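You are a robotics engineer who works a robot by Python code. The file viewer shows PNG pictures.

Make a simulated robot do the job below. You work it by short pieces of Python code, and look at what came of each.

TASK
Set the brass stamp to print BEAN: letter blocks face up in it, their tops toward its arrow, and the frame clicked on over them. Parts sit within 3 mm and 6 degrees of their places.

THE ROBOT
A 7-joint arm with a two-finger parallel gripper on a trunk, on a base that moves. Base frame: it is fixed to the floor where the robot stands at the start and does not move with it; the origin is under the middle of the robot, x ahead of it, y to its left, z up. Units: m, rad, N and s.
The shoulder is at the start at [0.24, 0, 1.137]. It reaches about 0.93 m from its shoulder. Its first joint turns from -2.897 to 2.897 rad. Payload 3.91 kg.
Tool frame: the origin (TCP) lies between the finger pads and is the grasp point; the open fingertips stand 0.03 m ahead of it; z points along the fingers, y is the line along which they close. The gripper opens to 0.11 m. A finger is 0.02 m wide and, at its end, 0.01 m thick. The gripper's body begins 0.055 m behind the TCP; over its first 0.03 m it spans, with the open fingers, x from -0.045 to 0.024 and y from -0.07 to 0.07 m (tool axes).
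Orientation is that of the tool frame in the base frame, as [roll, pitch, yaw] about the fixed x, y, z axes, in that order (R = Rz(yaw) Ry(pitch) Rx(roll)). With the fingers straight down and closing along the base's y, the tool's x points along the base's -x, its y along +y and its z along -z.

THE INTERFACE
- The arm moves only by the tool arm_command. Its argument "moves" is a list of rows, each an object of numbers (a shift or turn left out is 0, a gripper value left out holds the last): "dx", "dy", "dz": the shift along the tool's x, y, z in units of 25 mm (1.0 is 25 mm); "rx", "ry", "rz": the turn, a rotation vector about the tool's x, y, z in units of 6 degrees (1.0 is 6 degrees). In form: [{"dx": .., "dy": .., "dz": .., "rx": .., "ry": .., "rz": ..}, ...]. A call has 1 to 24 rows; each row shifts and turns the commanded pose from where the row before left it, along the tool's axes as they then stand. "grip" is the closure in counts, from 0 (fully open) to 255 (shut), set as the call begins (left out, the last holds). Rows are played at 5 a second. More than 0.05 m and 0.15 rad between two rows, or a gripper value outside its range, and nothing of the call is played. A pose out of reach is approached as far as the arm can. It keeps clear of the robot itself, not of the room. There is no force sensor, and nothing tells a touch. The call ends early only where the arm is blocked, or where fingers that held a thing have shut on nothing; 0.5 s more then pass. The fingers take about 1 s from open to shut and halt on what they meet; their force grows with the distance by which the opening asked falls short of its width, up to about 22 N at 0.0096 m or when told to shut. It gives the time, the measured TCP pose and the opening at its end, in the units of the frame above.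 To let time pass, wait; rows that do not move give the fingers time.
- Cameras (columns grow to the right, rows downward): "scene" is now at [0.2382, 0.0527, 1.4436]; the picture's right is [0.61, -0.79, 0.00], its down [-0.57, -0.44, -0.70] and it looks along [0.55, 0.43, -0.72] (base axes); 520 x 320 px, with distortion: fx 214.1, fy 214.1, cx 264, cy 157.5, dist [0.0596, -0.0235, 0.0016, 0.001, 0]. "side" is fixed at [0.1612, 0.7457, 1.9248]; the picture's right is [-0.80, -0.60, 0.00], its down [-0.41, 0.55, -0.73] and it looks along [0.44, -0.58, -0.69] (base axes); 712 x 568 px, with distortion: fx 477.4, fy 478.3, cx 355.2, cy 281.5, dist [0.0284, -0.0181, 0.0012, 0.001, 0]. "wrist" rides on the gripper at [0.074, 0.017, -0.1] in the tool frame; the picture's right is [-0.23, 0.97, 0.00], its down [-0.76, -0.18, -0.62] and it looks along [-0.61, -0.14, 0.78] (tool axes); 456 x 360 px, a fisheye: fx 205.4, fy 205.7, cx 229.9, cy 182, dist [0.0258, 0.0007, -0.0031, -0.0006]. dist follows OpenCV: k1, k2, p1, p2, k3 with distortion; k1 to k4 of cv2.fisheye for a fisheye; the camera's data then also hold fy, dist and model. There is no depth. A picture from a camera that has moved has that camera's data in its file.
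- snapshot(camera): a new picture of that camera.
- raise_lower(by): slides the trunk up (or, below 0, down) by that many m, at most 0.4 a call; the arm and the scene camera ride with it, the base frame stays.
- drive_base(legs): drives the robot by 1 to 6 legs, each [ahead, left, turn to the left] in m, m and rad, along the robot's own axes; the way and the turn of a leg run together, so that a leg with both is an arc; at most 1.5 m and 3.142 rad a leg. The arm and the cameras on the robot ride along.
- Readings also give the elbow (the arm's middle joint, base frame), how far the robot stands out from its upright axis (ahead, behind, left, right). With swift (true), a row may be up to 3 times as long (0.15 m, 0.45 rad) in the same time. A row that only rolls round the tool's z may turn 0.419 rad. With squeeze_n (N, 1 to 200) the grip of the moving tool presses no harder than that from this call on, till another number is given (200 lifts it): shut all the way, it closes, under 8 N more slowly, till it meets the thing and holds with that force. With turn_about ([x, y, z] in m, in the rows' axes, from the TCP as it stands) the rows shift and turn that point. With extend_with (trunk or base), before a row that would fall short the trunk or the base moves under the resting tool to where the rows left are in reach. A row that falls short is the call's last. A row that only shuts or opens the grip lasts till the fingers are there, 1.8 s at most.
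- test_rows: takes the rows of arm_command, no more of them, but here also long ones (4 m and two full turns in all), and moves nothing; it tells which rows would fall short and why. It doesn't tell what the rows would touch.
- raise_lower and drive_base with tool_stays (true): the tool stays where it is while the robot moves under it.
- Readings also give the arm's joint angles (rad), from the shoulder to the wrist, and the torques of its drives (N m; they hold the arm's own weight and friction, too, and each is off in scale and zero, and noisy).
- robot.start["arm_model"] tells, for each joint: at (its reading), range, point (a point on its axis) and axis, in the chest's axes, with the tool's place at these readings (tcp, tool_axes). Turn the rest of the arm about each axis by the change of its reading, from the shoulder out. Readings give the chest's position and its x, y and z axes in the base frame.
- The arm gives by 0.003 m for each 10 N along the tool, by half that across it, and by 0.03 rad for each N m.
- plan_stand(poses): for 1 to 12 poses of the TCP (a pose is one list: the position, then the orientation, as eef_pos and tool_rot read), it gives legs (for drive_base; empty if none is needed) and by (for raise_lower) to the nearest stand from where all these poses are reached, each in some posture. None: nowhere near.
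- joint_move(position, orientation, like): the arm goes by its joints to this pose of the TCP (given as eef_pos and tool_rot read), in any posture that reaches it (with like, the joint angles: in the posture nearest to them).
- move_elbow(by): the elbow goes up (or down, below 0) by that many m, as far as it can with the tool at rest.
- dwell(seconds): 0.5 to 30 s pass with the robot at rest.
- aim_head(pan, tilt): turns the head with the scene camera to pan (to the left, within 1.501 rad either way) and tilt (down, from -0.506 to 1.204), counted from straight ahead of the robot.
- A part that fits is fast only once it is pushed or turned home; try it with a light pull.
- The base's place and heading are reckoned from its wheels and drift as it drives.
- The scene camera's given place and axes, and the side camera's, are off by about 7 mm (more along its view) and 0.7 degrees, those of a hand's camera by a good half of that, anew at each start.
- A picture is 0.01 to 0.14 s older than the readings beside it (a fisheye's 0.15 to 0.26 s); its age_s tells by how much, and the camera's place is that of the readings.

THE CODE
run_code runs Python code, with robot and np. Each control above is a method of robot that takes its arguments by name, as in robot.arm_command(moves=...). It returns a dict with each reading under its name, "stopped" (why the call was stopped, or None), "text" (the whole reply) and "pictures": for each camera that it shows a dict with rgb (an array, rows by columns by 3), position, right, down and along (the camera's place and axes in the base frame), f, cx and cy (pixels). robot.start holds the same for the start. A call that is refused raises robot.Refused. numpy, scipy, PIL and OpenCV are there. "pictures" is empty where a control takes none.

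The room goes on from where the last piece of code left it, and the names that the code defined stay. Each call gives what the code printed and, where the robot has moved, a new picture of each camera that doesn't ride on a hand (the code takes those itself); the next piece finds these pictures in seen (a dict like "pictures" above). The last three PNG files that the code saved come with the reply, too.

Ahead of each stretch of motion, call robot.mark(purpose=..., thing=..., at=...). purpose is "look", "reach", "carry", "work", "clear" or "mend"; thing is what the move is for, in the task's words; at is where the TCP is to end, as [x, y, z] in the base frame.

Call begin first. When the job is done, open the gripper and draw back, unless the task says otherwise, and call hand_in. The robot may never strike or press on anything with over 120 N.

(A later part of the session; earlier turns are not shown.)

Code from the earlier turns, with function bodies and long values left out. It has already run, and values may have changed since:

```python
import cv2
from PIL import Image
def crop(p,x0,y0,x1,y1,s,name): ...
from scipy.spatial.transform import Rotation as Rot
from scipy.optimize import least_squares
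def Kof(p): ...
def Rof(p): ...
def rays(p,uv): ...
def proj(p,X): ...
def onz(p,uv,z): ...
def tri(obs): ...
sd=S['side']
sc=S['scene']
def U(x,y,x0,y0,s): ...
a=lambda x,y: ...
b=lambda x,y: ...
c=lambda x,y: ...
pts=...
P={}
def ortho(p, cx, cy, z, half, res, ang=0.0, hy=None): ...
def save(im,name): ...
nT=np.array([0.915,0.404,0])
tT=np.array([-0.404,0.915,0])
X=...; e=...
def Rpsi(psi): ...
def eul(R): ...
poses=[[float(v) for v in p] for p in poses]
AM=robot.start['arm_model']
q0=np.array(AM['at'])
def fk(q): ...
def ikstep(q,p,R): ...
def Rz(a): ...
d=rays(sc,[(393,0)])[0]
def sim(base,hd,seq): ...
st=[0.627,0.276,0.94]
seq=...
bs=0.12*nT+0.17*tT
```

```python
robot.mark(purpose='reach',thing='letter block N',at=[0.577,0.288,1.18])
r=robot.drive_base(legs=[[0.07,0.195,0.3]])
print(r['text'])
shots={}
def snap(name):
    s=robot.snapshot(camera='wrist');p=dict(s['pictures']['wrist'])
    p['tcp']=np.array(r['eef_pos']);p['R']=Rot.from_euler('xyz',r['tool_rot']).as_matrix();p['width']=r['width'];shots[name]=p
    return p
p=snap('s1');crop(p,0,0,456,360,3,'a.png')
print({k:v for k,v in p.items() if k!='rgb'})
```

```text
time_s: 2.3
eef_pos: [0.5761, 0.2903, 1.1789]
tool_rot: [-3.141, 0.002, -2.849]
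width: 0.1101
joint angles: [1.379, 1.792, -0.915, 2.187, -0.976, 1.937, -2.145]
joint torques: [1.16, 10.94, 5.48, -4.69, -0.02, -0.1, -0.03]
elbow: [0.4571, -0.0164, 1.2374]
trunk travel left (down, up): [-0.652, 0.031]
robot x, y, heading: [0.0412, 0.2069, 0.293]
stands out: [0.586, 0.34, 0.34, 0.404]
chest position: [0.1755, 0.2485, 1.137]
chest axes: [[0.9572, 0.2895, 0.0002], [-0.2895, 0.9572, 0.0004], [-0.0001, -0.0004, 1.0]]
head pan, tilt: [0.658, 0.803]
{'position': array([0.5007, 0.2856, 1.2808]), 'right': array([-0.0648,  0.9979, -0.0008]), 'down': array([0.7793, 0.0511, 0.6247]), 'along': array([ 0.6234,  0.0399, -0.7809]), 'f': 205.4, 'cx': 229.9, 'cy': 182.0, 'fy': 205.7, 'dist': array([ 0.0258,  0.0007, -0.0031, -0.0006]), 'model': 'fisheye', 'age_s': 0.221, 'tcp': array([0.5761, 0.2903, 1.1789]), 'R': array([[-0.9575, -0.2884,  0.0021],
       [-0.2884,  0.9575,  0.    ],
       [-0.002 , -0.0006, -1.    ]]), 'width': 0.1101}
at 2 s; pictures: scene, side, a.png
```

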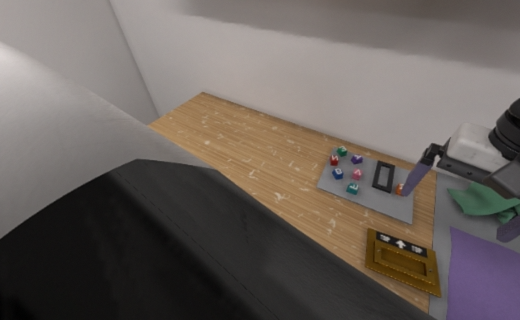

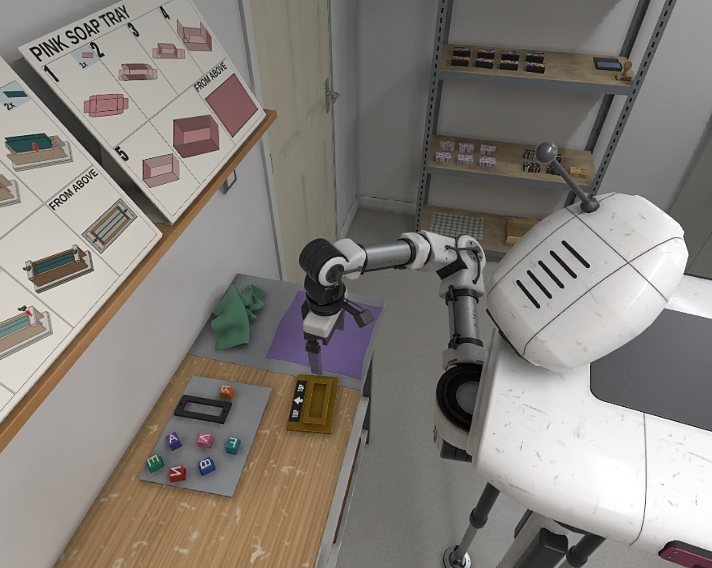

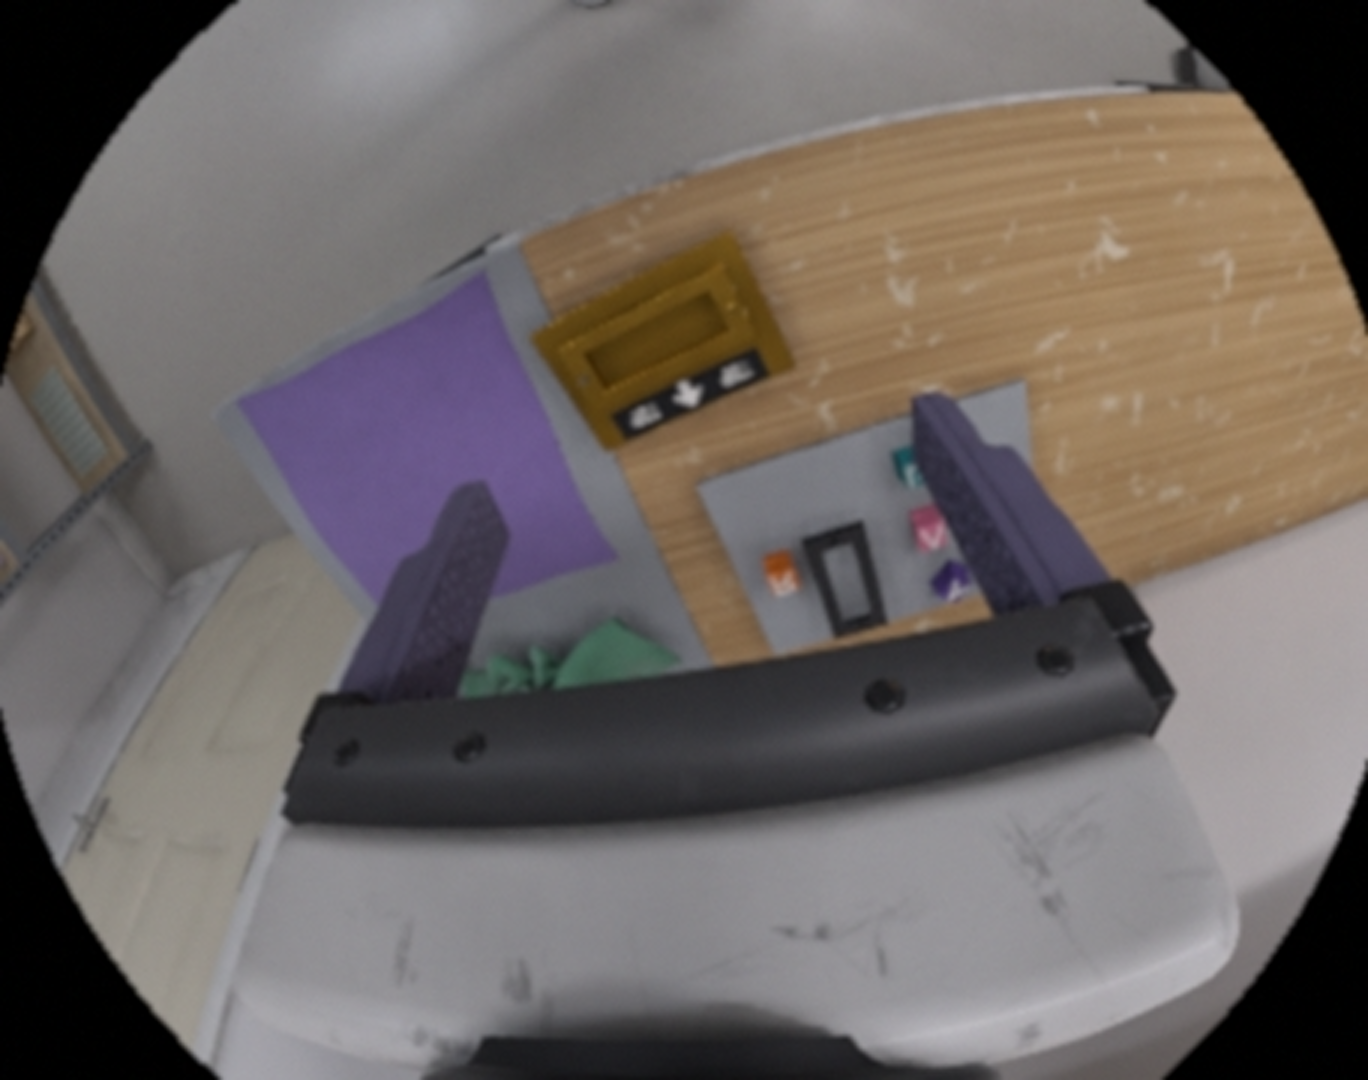

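```python
from scipy.interpolate import PchipInterpolator
cmd={'p':np.array(r['eef_pos']),'R':Rot.from_euler('xyz',r['tool_rot']).as_matrix(),'psi':16.8}
def psi_of(R): return np.degrees(np.arctan2(-R[1,0],-R[0,0]))
def rows_for(poses):
    p,R=cmd['p'],cmd['R'];rows=[]
    for pp,RR in poses:
        d=R.T@(pp-p)/0.025;v=Rot.from_matrix(R.T@RR).as_rotvec()/np.radians(6)
        rows.append(dict(zip(['dx','dy','dz','rx','ry','rz'],[float(x) for x in (*d,*v)])));p,R=pp,RR
    return rows
def path(wps,step=0.04,astep=7.8,nmin=2):
    W=np.array([[*cmd['p'],cmd['psi']]]+[list(x) for x in wps],float)
    cost=lambda D:np.maximum(np.linalg.norm(D[:,:3],axis=1)/step,np.abs(D[:,3])/astep)
    s=np.r_[0,np.cumsum(cost(np.diff(W,axis=0))+1e-6)]
    f=PchipInterpolator(s,W);D=f(np.linspace(0,s[-1],400));s2=np.r_[0,np.cumsum(cost(np.diff(D,axis=0))+1e-9)]
    n=max(nmin,int(np.ceil(s2[-1]+1)));wt=np.ones(n);wt[0]=wt[-1]=0.5
    ss=np.cumsum(wt)/wt.sum()*s2[-1]
    return np.array([np.interp(ss,s2,D[:,i]) for i in range(4)]).T
def go(wps,grip=None,step=0.04,astep=7.8,nmin=2,**kw):
    global r
    Q=path(wps,step,astep,nmin)
    for i in range(0,len(Q),24):
        q=Q[i:i+24];rows=rows_for([(x[:3],Rpsi(x[3])) for x in q])
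        if grip is not None: kw['grip']=int(grip)
        r=robot.arm_command(moves=rows,**kw)
        cmd.update(p=q[-1,:3].copy(),R=Rpsi(q[-1,3]),psi=q[-1,3])
        if r['stopped']: print('STOPPED',r['text']);break
    rep(len(Q))
def rep(n=0):
    R=Rot.from_euler('xyz',r['tool_rot']).as_matrix()
    print('rows',n,'t',r['time_s'],'pos',r['eef_pos'],'err mm',np.round((np.array(r['eef_pos'])-cmd['p'])*1000,1),'psi',round(psi_of(R),2),'z',R[:,2],'w',r['width'],'\n q',r['joint angles'],'tq',r['joint torques'],'chest',r['chest position'],r['stopped'])
robot.mark(purpose='reach',thing='letter block N',at=[0.757,0.598,0.93])
go([(0.655,0.35,1.02,-15)],grip=145)
p=snap('s2');crop(p,0,0,456,360,3,'a.png')
```

```text
rows 6 t 4.0 pos [0.6519, 0.3529, 1.0192] err mm [-3.1  2.9 -0.8] psi -14.76 z [-0.0014 -0.0013 -1.    ] w 0.0472 
 q [1.215, 1.801, -1.44, 2.169, -1.306, 1.548, -1.621] tq [1.34, 11.67, 7.16, -3.1, -0.05, -0.1, -0.05] chest [0.176, 0.2489, 1.1364] None
at 4 s; pictures: scene, side, a.png
```

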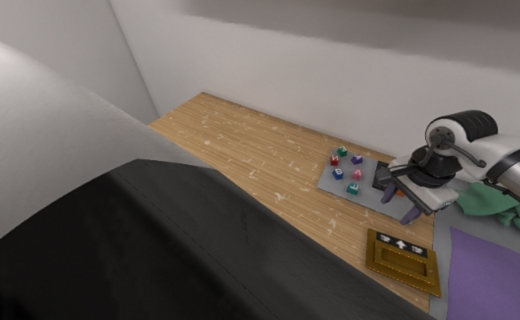

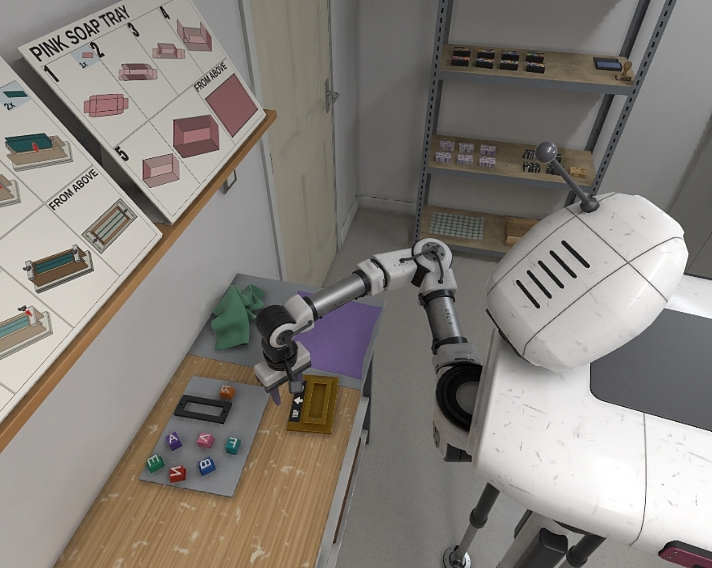

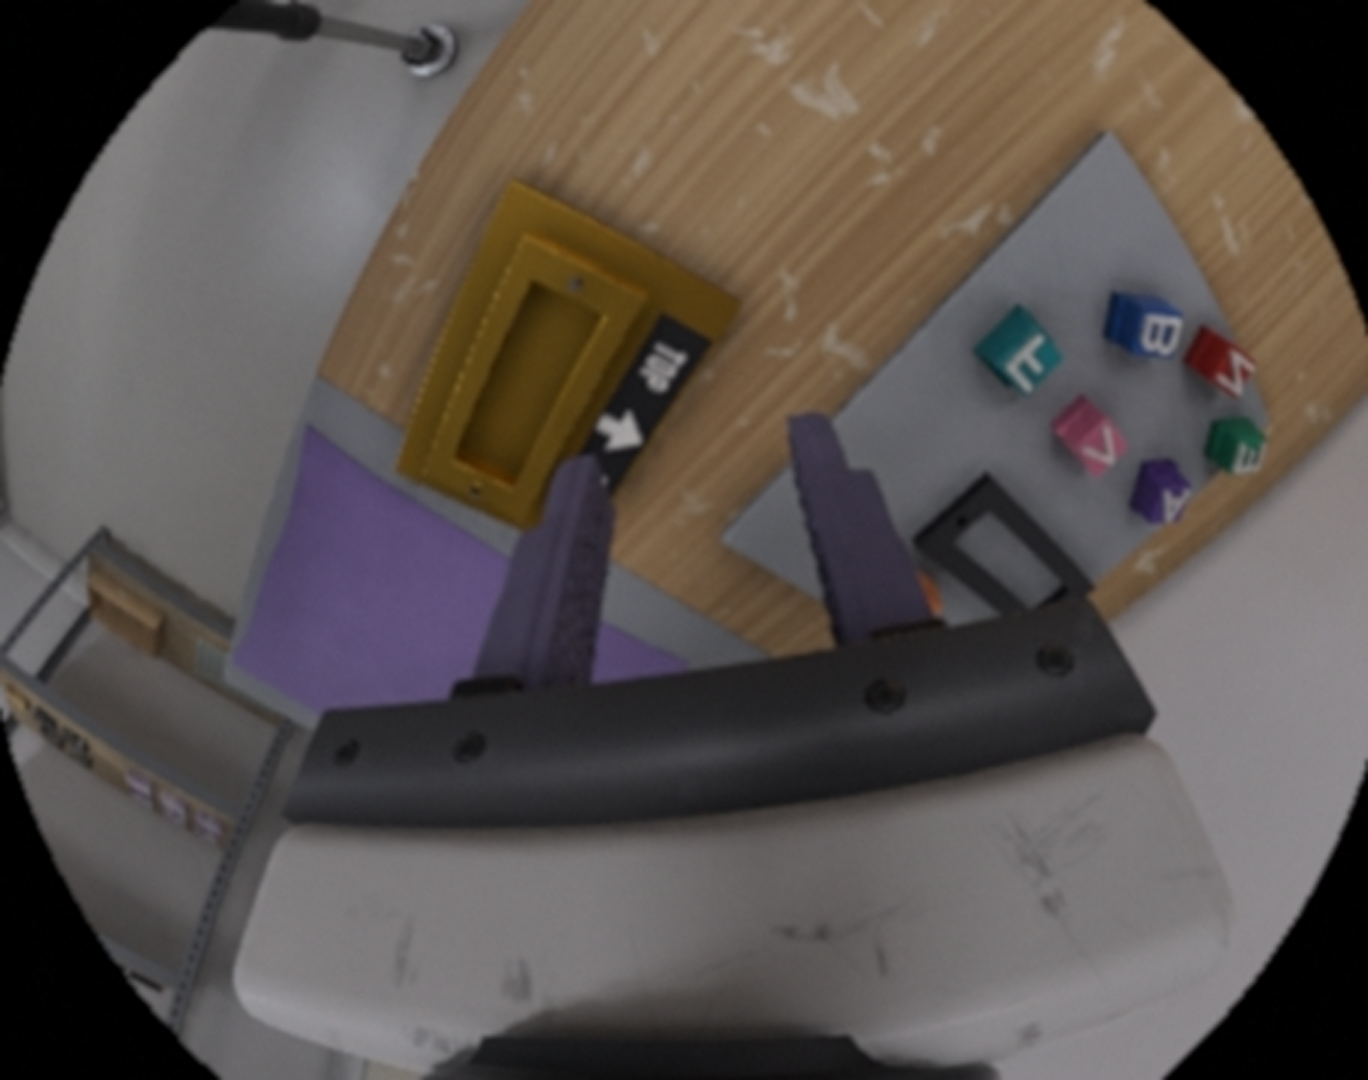

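```python
c3=lambda x,y:U(x,y,0,0,3)
s1,s2=shots['s1'],shots['s2']
for k,u1,u2 in [('stNL',(731,233),(514,182)),('stFL',(795,366),(741,300)),('stNR',(532,336),(397,468)),('trayNL',(1025,381),(1108,131)),('trayNR',(698,486),(722,541)),('arrow',(694,410),(640,446)),('pinL',(737,304),(575,284)),('pinR',(583,380),(476,490)),('pkNL',(711,291),(531,281)),('pkFR',(602,391),(517,485)),('V',(932,535),(1100,450))]:
    print(k,*tri([(s1,c3(*u1)),(s2,c3(*u2))]))
def fkw(r):
    A=np.array(r['chest axes']).T;a,b,_=fk(np.array(r['joint angles']));return np.array(r['chest position'])+A@a,A@b
print(fkw(r),r['text'])
for p in (s1,s2): print(p['R'].T@(p['position']-p['tcp']),'\n',p['R'].T@Rof(p))
s=robot.snapshot(camera='wrist');print(s.keys(),s['pictures']['wrist']['position'],s2['position'],np.abs(s['pictures']['wrist']['rgb'].astype(int)-s2['rgb']).mean())
print(robot.test_rows(moves=[{'dx':0.0}])['text'])
```

```text
stNL [0.5702 0.3169 0.8586] [array([ 0.2, -0.2]), array([-0. ,  0.4])]
stFL [0.6627 0.373  0.8574] [array([ 0.3, -0.6]), array([0.1, 1.2])]
stNR [0.6505 0.1805 0.8589] [array([ 0. , -0.2]), array([0.1, 0.3])]
trayNL [0.6495 0.5576 0.8636] [array([-0.4, -0.1]), array([ 0.7, -0.1])]
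trayNR [0.773  0.3089 0.8593] [array([-0. , -0.1]), array([0.1, 0.2])]
arrow [0.7019 0.301  0.8637] [array([ 0.1, -0.5]), array([0.3, 0.8])]
pinL [0.6161 0.3225 0.8809] [array([-0.4,  0.8]), array([-0.2, -1.5])]
pinR [0.6789 0.2194 0.8714] [array([ 0. , -0.2]), array([0.1, 0.3])]
pkNL [0.6081 0.3056 0.8758] [array([-0.,  0.]), array([-0., -0.])]
pkFR [0.693  0.2315 0.8576] [array([ 0.1, -0.4]), array([0.2, 0.5])]
V [0.7851 0.5055 0.8918] [array([-0., -0.]), array([0.1, 0. ])]
(array([0.6531, 0.3532, 1.0187]), array([[-0.9662,  0.2577, -0.0018],
       [ 0.2577,  0.9663, -0.0003],
       [ 0.0018, -0.0008, -1.    ]])) time_s: 4.0
eef_pos: [0.6519, 0.3529, 1.0192]
tool_rot: [-3.14, -0.001, 2.884]
width: 0.0472
joint angles: [1.215, 1.801, -1.44, 2.169, -1.306, 1.548, -1.621]
joint torques: [1.34, 11.67, 7.16, -3.1, -0.05, -0.1, -0.05]
elbow: [0.5115, 0.0199, 1.2237]
joints allow a turn about the tool's z of: [2.269, -1.396]
trunk travel left (down, up): [-0.652, 0.031]
robot x, y, heading: [0.0413, 0.2073, 0.293]
stands out: [0.678, 0.34, 0.34, 0.387]
chest position: [0.176, 0.2489, 1.1364]
chest axes: [[0.9571, 0.2898, 0.0], [-0.2898, 0.9571, 0.0], [-0.0001, 0.0, 1.0]]
head pan, tilt: [0.658, 0.803]
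[ 0.0733  0.0172 -0.1021] 
 [[-0.2258 -0.7621 -0.6068]
 [ 0.9742 -0.1762 -0.1412]
 [ 0.0007 -0.623   0.7822]]
[ 0.072   0.0187 -0.0989] 
 [[-0.2292 -0.7618 -0.6059]
 [ 0.9734 -0.1789 -0.1433]
 [ 0.0008 -0.6226  0.7825]]
dict_keys(['stopped', 'text', 'taken', 'pictures']) [0.5872 0.3894 1.1181] [0.5872 0.3894 1.1181] 11.652970679012345
every row is in reach
at 4 s; pictures: scene, side
```

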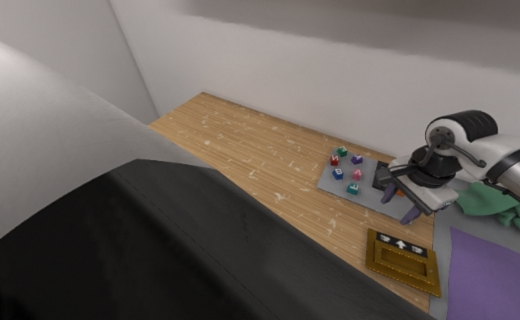

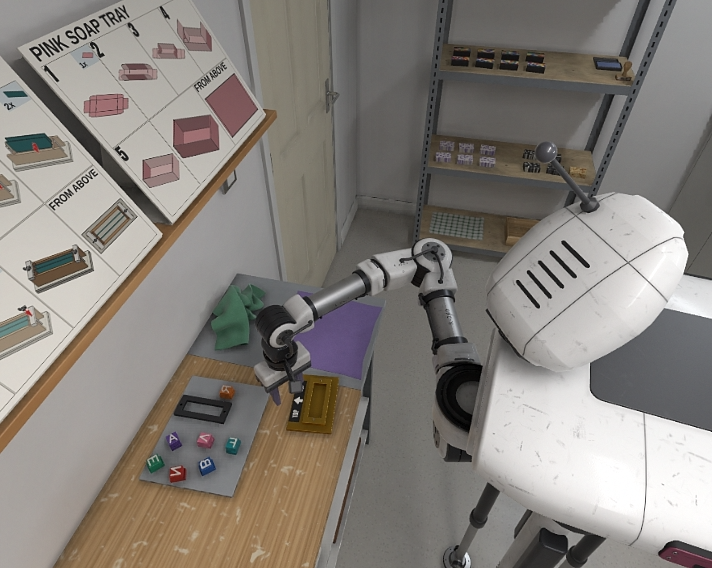

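```python
print(s['pictures']['wrist']['rgb'].mean((0,1)),s2['rgb'].mean((0,1)))
def snap(name,n=4):
    L=[robot.snapshot(camera='wrist')['pictures']['wrist'] for i in range(n)]
    p=dict(L[-1]);print('means',[round(x['rgb'].mean(),1) for x in L],'diff',[round(np.abs(x['rgb'].astype(float)-L[-1]['rgb']).mean(),1) for x in L],[x['age_s'] for x in L])
    p['all']=[x['rgb'] for x in L]
    p['rgb']=np.mean([x['rgb'] for x in L[1:]],0).round().astype(np.uint8)
    p['tcp']=np.array(r['eef_pos']);p['R']=Rot.from_euler('xyz',r['tool_rot']).as_matrix();p['width']=r['width'];p['r']={k:v for k,v in r.items() if k!='pictures'};p['cmd']=dict(cmd);shots[name]=p
    return p
s2old=s2;s2=snap('s2')
Np=onz(s2,[c3(1238,373)],0.89)[0];print(Np)
go([(Np[0]-0.003,Np[1]-0.003,0.975,-47)])
p=snap('s3');crop(p,0,0,456,360,3,'a.png');print(fkw(r)[0],p['R'].T@(p['position']-p['tcp']))
```

```text
[103.5395  95.2087  90.6784] [91.1669 83.7232 79.6664]
means [np.float64(95.3), np.float64(102.1), np.float64(105.2), np.float64(95.5)] diff [np.float64(0.8), np.float64(6.5), np.float64(9.7), np.float64(0.0)] [0.22, 0.22, 0.22, 0.22]
[0.777  0.5976 0.89  ]
rows 8 t 6.1 pos [0.7739, 0.596, 0.9751] err mm [-0.1  1.4  0.1] psi -46.9 z [-0.0042 -0.0066 -1.    ] w 0.0472 
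 q [0.419, 1.756, -1.682, 1.391, -1.367, 1.504, -1.075] tq [1.8, 18.43, 7.8, -2.67, -0.09, -0.06, 0.05] chest [0.1761, 0.249, 1.1364] None
means [np.float64(96.9), np.float64(96.9), np.float64(105.2), np.float64(99.6)] diff [np.float64(2.7), np.float64(2.7), np.float64(5.6), np.float64(0.0)] [0.206, 0.206, 0.206, 0.206]
[0.774  0.5971 0.9741] [ 0.0741  0.0175 -0.1008]
at 6 s; pictures: scene, side, a.png
```

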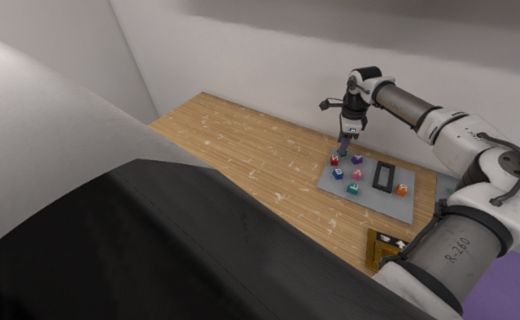

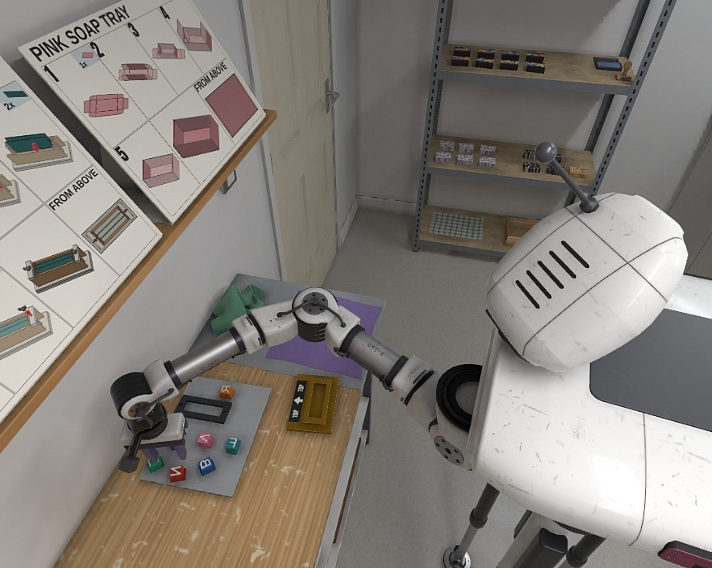

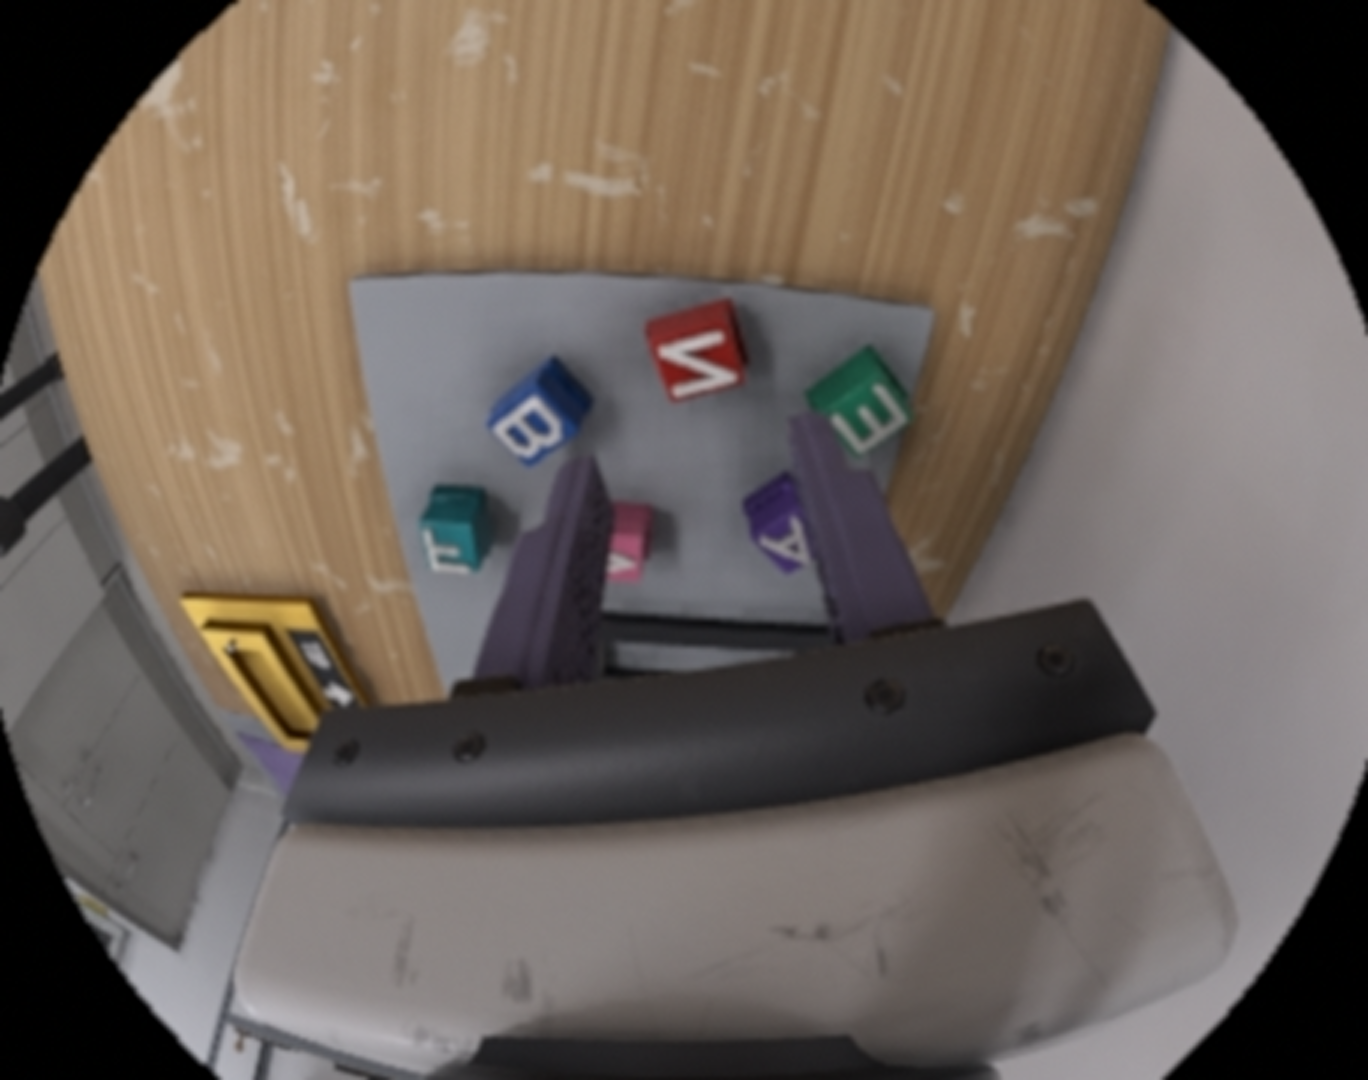

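```python
crop(s3,170,85,320,240,8,'a.png');crop(s1,100,120,390,245,4.5,'b.png')
def grid(cx,cy,z,half,res,ang=0.,hy=None):
    hy=hy or half
    n=int(round(2*half/res));m=int(round(2*hy/res))
    up=np.array([np.cos(ang),np.sin(ang)]);rt=np.array([np.sin(ang),-np.cos(ang)])
    uu,vv=np.meshgrid((np.arange(n)-n/2+.5)*res,(np.arange(m)-m/2+.5)*res)
    XY=np.array([cx,cy])+uu[...,None]*rt-vv[...,None]*up
    return np.concatenate([XY,np.full((m,n,1),z)],-1)
ims=[ortho(p,0.70,0.5,0.858,0.35,0.001) for p in (s1,s2,s3,sd)]
save(np.vstack([np.hstack(ims[:2]),np.hstack(ims[2:])]),'c.png')
for w_ in (0.1101,0.0472):
  for sg in (-1,1):
    for x in (-0.01,0.01):
        X=np.array([x,sg*w_/2,0.03]);pp=dict(s3);pp['position']=s3['tcp']+s3['R']@np.array([0.074,0.017,-0.1])
        print(X,proj(pp,s3['tcp']+s3['R']@X))
```

```text
Traceback (most recent call last):
  File "code10", line 2, in <module>
    crop(s3,170,85,320,240,8,'a.png');crop(s1,100,120,390,245,4.5,'b.png')
         ^^
NameError: name 's3' is not defined
at 6 s; pictures: none, as the robot has not moved
```

```python
s3=shots['s3']
crop(s3,170,85,320,240,8,'a.png');crop(s1,100,120,390,245,5,'b.png')
def grid(cx,cy,z,half,res,ang=0.,hy=None):
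    hy=hy or half
    n=int(round(2*half/res));m=int(round(2*hy/res))
    up=np.array([np.cos(ang),np.sin(ang)]);rt=np.array([np.sin(ang),-np.cos(ang)])
    uu,vv=np.meshgrid((np.arange(n)-n/2+.5)*res,(np.arange(m)-m/2+.5)*res)
    XY=np.array([cx,cy])+uu[...,None]*rt-vv[...,None]*up
    return np.concatenate([XY,np.full((m,n,1),z)],-1)
ims=[ortho(p,0.70,0.5,0.858,0.35,0.001) for p in (s1,s2,s3,sd)]
save(np.vstack([np.hstack(ims[:2]),np.hstack(ims[2:])]),'c.png')
for w_ in (0.1101,0.0472):
  for sg in (-1,1):
    for x in (-0.01,0.01):
        X=np.array([x,sg*w_/2,0.03]);pp=dict(s3);pp['position']=s3['tcp']+s3['R']@np.array([0.074,0.017,-0.1])
        print(X,proj(pp,s3['tcp']+s3['R']@X))
```

```text
[-0.01   -0.0551  0.03  ] [[167.768  176.9276]]
[ 0.01   -0.0551  0.03  ] [[157.7952 156.7171]]
[-0.01    0.0551  0.03  ] [[304.846  150.3562]]
[0.01   0.0551 0.03  ] [[303.8067 126.2932]]
[-0.01   -0.0236  0.03  ] [[203.9697 169.4174]]
[ 0.01   -0.0236  0.03  ] [[195.8135 147.4803]]
[-0.01    0.0236  0.03  ] [[264.4132 157.6667]]
[0.01   0.0236 0.03  ] [[260.4209 133.9155]]
at 6 s; pictures: a.png, b.png, c.png
```

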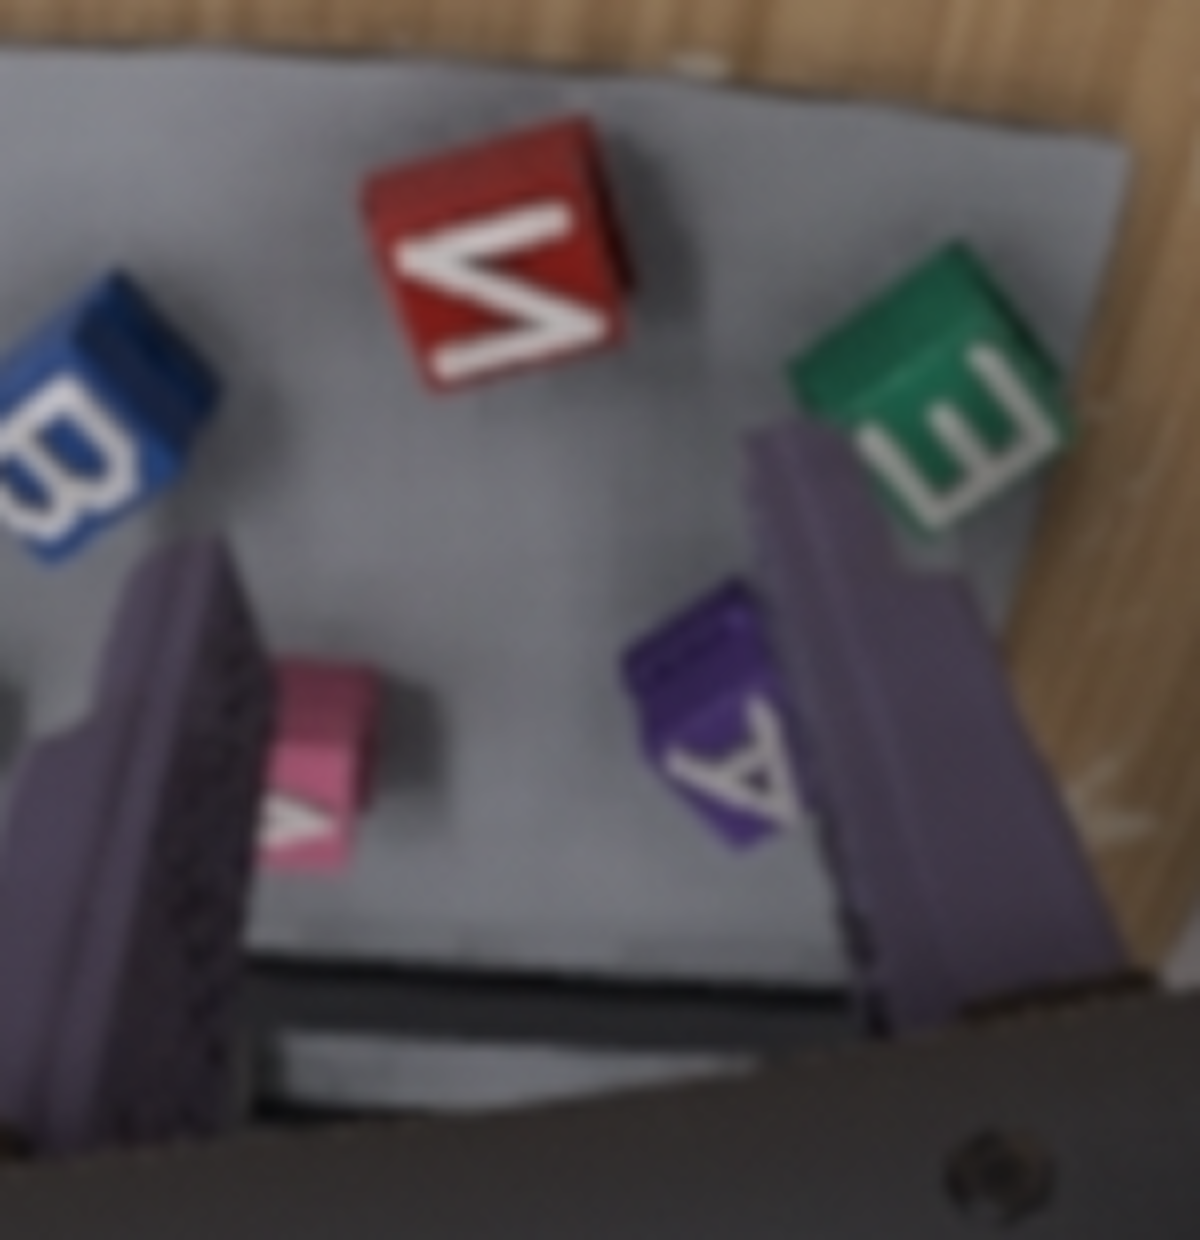

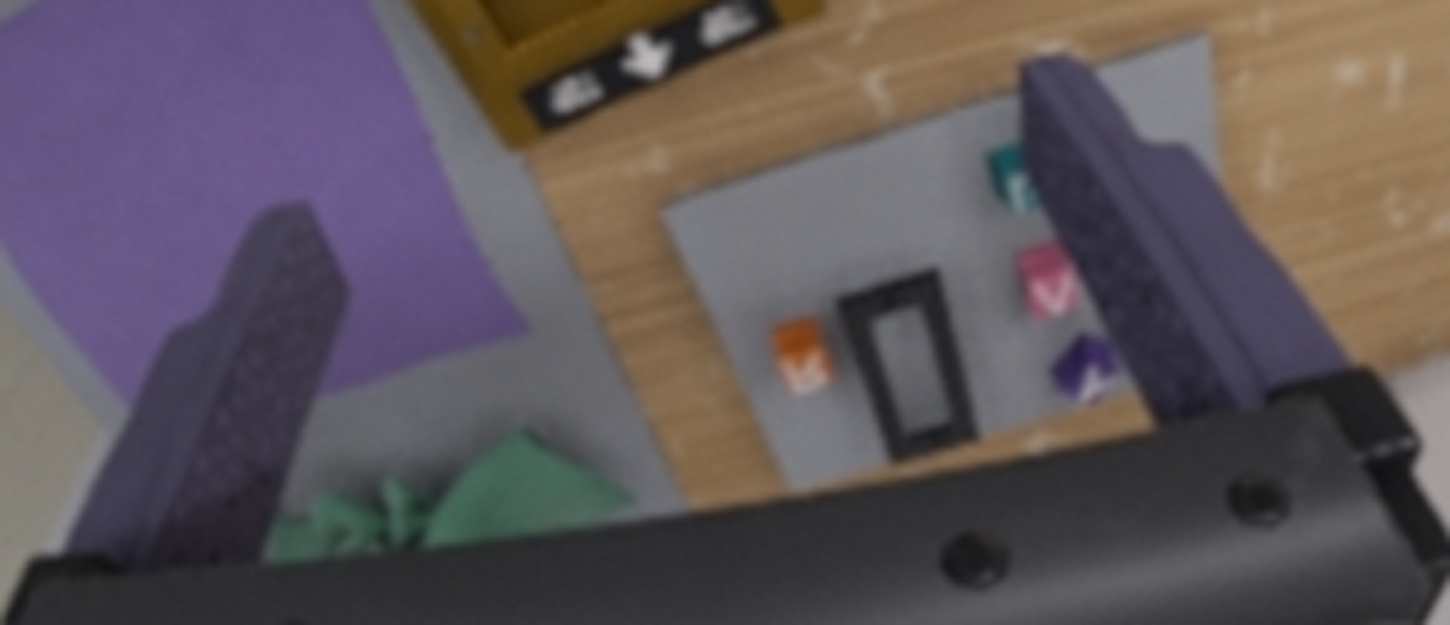

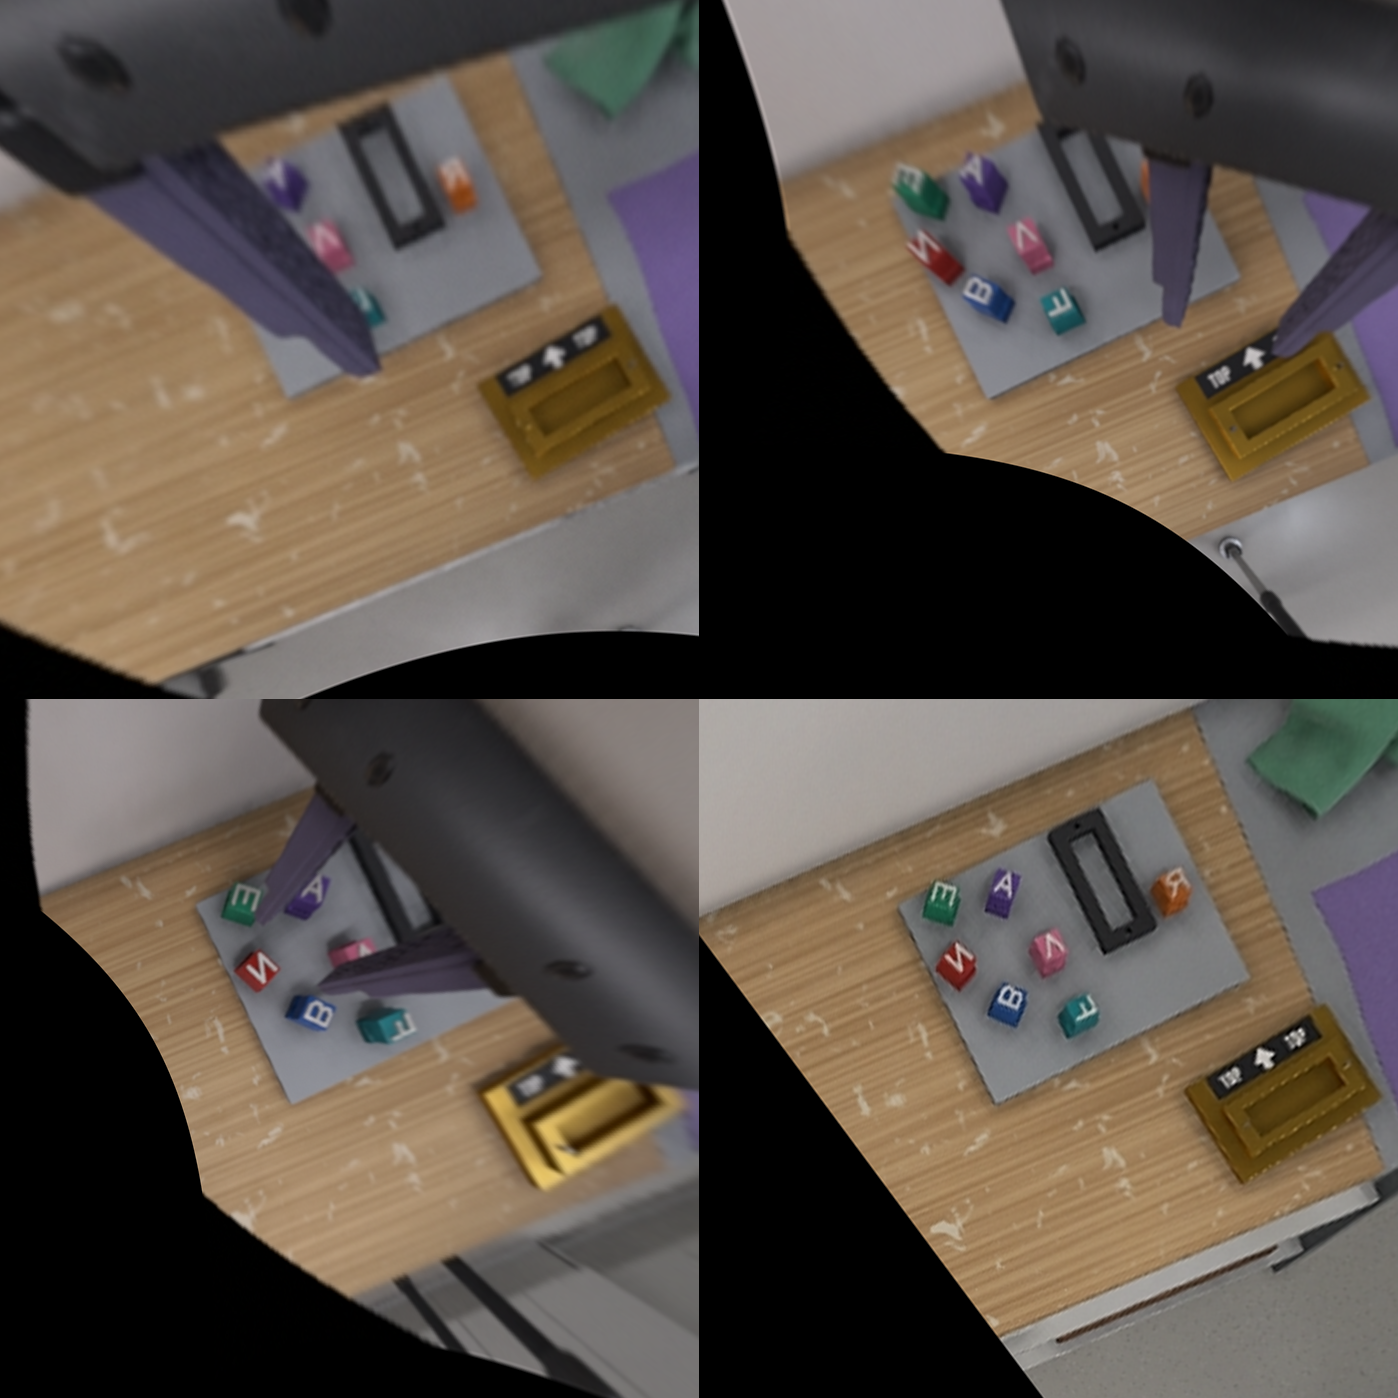

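```python
from scipy.sparse import lil_matrix
Rc0=Rot.from_matrix(np.array([p['R'].T@Rof(p) for p in (s1,s2,s3)])).mean().as_matrix();tc0=np.array([0.074,0.017,-0.1])
def withpose(p,pos,R):
    q=dict(p);q['position']=np.array(pos);q['right'],q['down'],q['along']=R.T;return q
def meas(p):
    Ra=Rof(p)@Rc0.T;R=Rot.from_matrix([Ra,p['R']]).mean().as_matrix()
    return (p['position']-Ra@tc0+p['tcp'])/2,R
def woodmask(rgb):
    h=cv2.cvtColor(rgb,cv2.COLOR_RGB2HSV);return (h[...,0]>8)&(h[...,0]<23)&(h[...,1]>35)&(h[...,1]<140)&(h[...,2]>60)
def feat(p,x,y,z,half,res=0.0005):
    o=ortho(p,x,y,z,half,res);g=np.log(o[...,2].astype(np.float32)+5)
    return cv2.GaussianBlur(g,(0,0),2)-cv2.GaussianBlur(g,(0,0),14),woodmask(o)
ZT=0.858
G=grid(0.70,0.5,ZT,0.4,0.001);f,m=feat(sd,0.70,0.5,ZT,0.4,0.001)
mm=cv2.erode(m.astype(np.uint8),np.ones((35,35)))
cs=cv2.goodFeaturesToTrack(f,70,0.04,22,mask=mm,blockSize=11).reshape(-1,2).astype(int)
LM=np.array([G[v,u,:2] for u,v in cs]);LMuv=proj(sd,np.c_[LM,np.full(len(LM),ZT)]);print(len(LM))
cams={'side':sd}
def match(p,srch):
    out=[]
    for i,(x,y) in enumerate(LM):
        d=np.array([x,y,ZT])-p['position']
        if -d[2]/np.linalg.norm(d)<0.5: continue
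        T,_=feat(cams['side'],x,y,ZT,0.016+srch);k=int(round(srch/0.0005));T=T[k:-k,k:-k]
        I,m=feat(p,x,y,ZT,0.016+srch)
        if m[k:-k,k:-k].mean()<0.985: continue
        C=cv2.matchTemplate(I,T,cv2.TM_CCOEFF_NORMED);v,u=np.unravel_index(C.argmax(),C.shape)
        if C.max()<0.7 or min(u,v)<1 or max(u,v)>=len(C)-1: continue
        g=np.array([C[v,u+1]-C[v,u-1],C[v+1,u]-C[v-1,u]])/2;hx=(C[v+1,u+1]+C[v-1,u-1]-C[v+1,u-1]-C[v-1,u+1])/4
        H=np.array([[C[v,u+1]+C[v,u-1]-2*C[v,u],hx],[hx,C[v+1,u]+C[v-1,u]-2*C[v,u]]]);du,dv=np.clip(-np.linalg.solve(H,g),-1,1)
        out.append((i,proj(p,[x-(v+dv-k)*0.0005,y-(u+du-k)*0.0005,ZT])[0]))
    return out
OBS={}
HE=np.zeros(6);FG=np.array([0.0085,0,0.024,-0.062,0.03,0.055]);SDX=np.zeros(6);DP={}
def camof(p,dp,he):
    t,R=meas(p);t=t+dp[:3];R=Rot.from_rotvec(dp[3:]).as_matrix()@R
    q=withpose(p,t+R@(tc0+he[:3]),R@Rot.from_rotvec(he[3:]).as_matrix()@Rc0);q['T']=t;q['TR']=R;return q
def toolcam(p,he): return withpose(p,tc0+he[:3],Rot.from_rotvec(he[3:]).as_matrix()@Rc0)
fo=np.array([(160.6,159.8),(169.4,177.6),(303.8,132.8),(196.8,151.8),(262.7,138.6),c3(345,751),c3(470,747),c3(883,695),c3(1054,659)])
def fingerres(he,fg):
    a,o,x,z,y1,y2=fg
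    X=[(a,-.055-o,.03),(-a,-.055-o,.03),(a,.055+o,.03),(a,-.0236-o,.03),(a,.0236+o,.03),(x,-y2,z),(x,-y1,z),(x,y1,z),(x,y2,z)]
    return proj(toolcam(s1,he),X)-fo
def BA(wf=1.0,verbose=True):
    global HE,FG,SDX,ZT,LM
    names=list(OBS)
    def unpack(x): return x[:6],x[6:12],x[12:18],x[18],x[19:19+6*len(names)].reshape(-1,6),x[19+6*len(names):].reshape(-1,2)
    def sidec(s): return withpose(sd,sd['position']+s[:3],Rot.from_rotvec(s[3:]).as_matrix()@Rof(sd))
    def res(x,show=False):
        he,fg,s,z,dp,L=unpack(x);X=np.c_[L,np.full(len(L),z)]
        o=[he[:3]/0.003,he[3:]/0.006,[(fg[0]-0.009)/0.001,fg[1]/0.0005,(fg[2]-0.024)/0.001],s[:3]/0.012,s[3:]/0.012,wf*(fingerres(he,fg)/np.array([1]*5+[.4]*4)[:,None]).ravel(),(proj(sidec(s),X)-LMuv).ravel()/0.25]
        for n,d in zip(names,dp):
            o+=[d[:3]/0.0008,d[3:]/0.002]
            if OBS[n]:
                e=proj(camof(shots[n],d,he),X[[i for i,_ in OBS[n]]])-np.array([u for _,u in OBS[n]])
                if show: print(n,len(e),'rms',np.sqrt((e**2).mean()).round(2),'dp',np.round(d*1000,1))
                e=e.ravel()/0.3;o.append(np.sign(e)*np.sqrt(4*np.log1p(e*e/4)))
        return np.concatenate(o)
    x0=np.r_[HE,FG,SDX,ZT,np.concatenate([DP.get(n,np.zeros(6)) for n in names]),LM.ravel()]
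    so=least_squares(res,x0,x_scale=0.001,max_nfev=15);HE,FG,SDX,ZT,dp,LM=unpack(so.x)
    sg=np.sqrt(np.diag(np.linalg.pinv(so.jac.T@so.jac)))
    for n,d in zip(names,dp): DP[n]=d;cams[n]=camof(shots[n],d,HE)
    cams['side']=sidec(SDX)
    if verbose:
        res(so.x,True);print('HE',HE*1000,'\n sg',sg[:6]*1000,'\nFG',FG,'side',SDX,'ZT',ZT,sg[18]);print(fingerres(HE,FG).round(1).tolist())
for n in shots: OBS[n]=match(camof(shots[n],np.zeros(6),HE),0.016)
BA()
for n in shots: OBS[n]=match(cams[n],0.004)
BA(0.01);BA()
```

```text
69
s1 45 rms 0.14 dp [-0.2  0.7 -0.5  0.1  0.3  0.9]
s2 28 rms 0.41 dp [-0.4 -1.1  0.2 -0.7  0.4 -1.8]
s3 37 rms 0.09 dp [ 0.6  0.3  0.3 -0.5  0.3  2.1]
HE [  3.5973  -1.7089  -1.3459  -1.6563   1.645  -11.4656] 
 sg [0.8567 0.3715 1.3165 1.2622 1.7064 2.1614] 
FG [ 0.009   0.0002  0.0232 -0.0622  0.0242  0.0443] side [ 0.0084 -0.0007 -0.0025  0.0062  0.0054 -0.0009] ZT 0.8541307193883346 0.0013508416327403891
[[0.0, 0.2], [-0.2, 0.3], [0.8, -0.8], [1.5, -0.2], [-0.3, 0.4], [0.1, 0.2], [-0.2, -0.3], [-0.1, 0.1], [0.1, 0.1]]
s1 49 rms 0.17 dp [ 0.1  0.5 -0.6  0.5 -0.1  0.7]
s2 32 rms 0.11 dp [-0.6 -0.9  0.5 -0.4  0.5 -1.9]
s3 41 rms 0.09 dp [ 0.5  0.4  0.2  0.  -0.1  2.2]
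HE [ 2.0234  0.1913 -0.3978 -0.2437  1.4747 -8.2992] 
 sg [1.8738 1.7522 2.9136 1.4882 1.6961 3.8231] 
FG [ 0.009  -0.      0.024  -0.0626  0.0239  0.0435] side [ 0.0123  0.0028 -0.006   0.0046  0.0053 -0.0044] ZT 0.8537341048567754 0.0032388261246733964
[[-2.3, -0.3], [-2.4, -0.1], [-1.1, -2.0], [-0.9, -1.0], [-2.9, -0.5], [-5.6, -0.3], [-7.3, -0.7], [-5.3, 0.0], [-3.6, -0.1]]
s1 49 rms 0.17 dp [-0.2  0.7 -0.5  0.4  0.3  0.9]
s2 32 rms 0.11 dp [-0.4 -1.   0.4 -1.   0.7 -1.9]
s3 41 rms 0.09 dp [ 0.6  0.3  0.2 -0.6  0.3  2.2]
HE [  3.6797  -1.6599  -1.3823  -1.3801   1.3832 -11.3685] 
 sg [0.853  0.3699 1.3157 1.2287 1.6701 2.1596] 
FG [ 0.009   0.0003  0.0232 -0.0622  0.0242  0.0444] side [ 0.0087  0.0008 -0.003   0.0049  0.0054 -0.0014] ZT 0.8541490121674231 0.0013388896593346405
[[0.1, 0.2], [-0.2, 0.3], [0.8, -0.7], [1.5, -0.2], [-0.3, 0.5], [0.1, 0.1], [-0.2, -0.3], [-0.1, 0.1], [0.1, 0.1]]
at 6 s; pictures: none, as the robot has not moved
```

```python
def white(o):
    return np.clip((o.min(2).astype(np.float32)-125)/50,0,1)
for k in 'BNEF':
    best=[]
    for z in np.arange(0.868,0.892,0.0005):
        X=onz(cams['side'],[pts[k][0]],z)[0]
        I=[ortho(cams[n],X[0],X[1],z,0.009,0.00025).min(2).astype(float).ravel() for n in ('side','s2','s3')]
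        C=np.corrcoef(I);best.append((z,C[0,1],C[0,2],C[1,2]))
    best=np.array(best);print(k,best[best[:,1:].argmax(0),0],best[:,1:].max(0))
def oview(p,x,y,z,half,ang,res=0.0001,hy=None,tick=0.005,gain=1.0):
    hy=hy or half
    G=grid(x,y,z,half,res,np.radians(ang),hy);uv=proj(p,G.reshape(-1,3)).reshape(*G.shape[:2],2).astype(np.float32)
    o=cv2.remap(p['rgb'],uv[...,0],uv[...,1],cv2.INTER_CUBIC);o=np.clip(o*gain,0,255).astype(np.uint8)
    m,n=o.shape[:2]
    if tick:
      for i in range(-int(half/tick),int(half/tick)+1):
        for j in range(-int(hy/tick),int(hy/tick)+1):
            cv2.circle(o,(int(n/2+i*tick/res),int(m/2+j*tick/res)),3 if i==0 and j==0 else 1,(0,255,255),-1)
    return o
BL={k:[*onz(cams['side'],[pts[k][0]],0.879)[0][:2],a_] for k,a_ in [('N',43),('B',-112),('E',75),('A',-19)]}
save(np.vstack([np.hstack([oview(cams[n],*BL[k][:2],0.879,0.025,BL[k][2],0.000125) for k in BL]) for n in ('side','s2','s3')]),'a.png');print(BL)
crop(s2,125,50,255,185,9,'b.png');crop(s2,295,90,435,215,9,'c.png')
```

```text
B [0.8885 0.8885 0.8885] [0.9106 0.9638 0.9624]
N [0.889  0.8875 0.8885] [0.8717 0.974  0.8994]
E [0.889  0.887  0.8885] [0.8067 0.951  0.7529]
F [0.889  0.8885 0.8885] [0.9528 0.9358 0.9248]
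{'N': [np.float64(0.7772503241888561), np.float64(0.5985013621520815), 43], 'B': [np.float64(0.7383020453823576), np.float64(0.5479729841077015), -112], 'E': [np.float64(0.8387170610692509), np.float64(0.6134352483870762), 75], 'A': [np.float64(0.8468376040565284), np.float64(0.5533183453544319), -19]}
at 6 s; pictures: a.png, b.png, c.png
```

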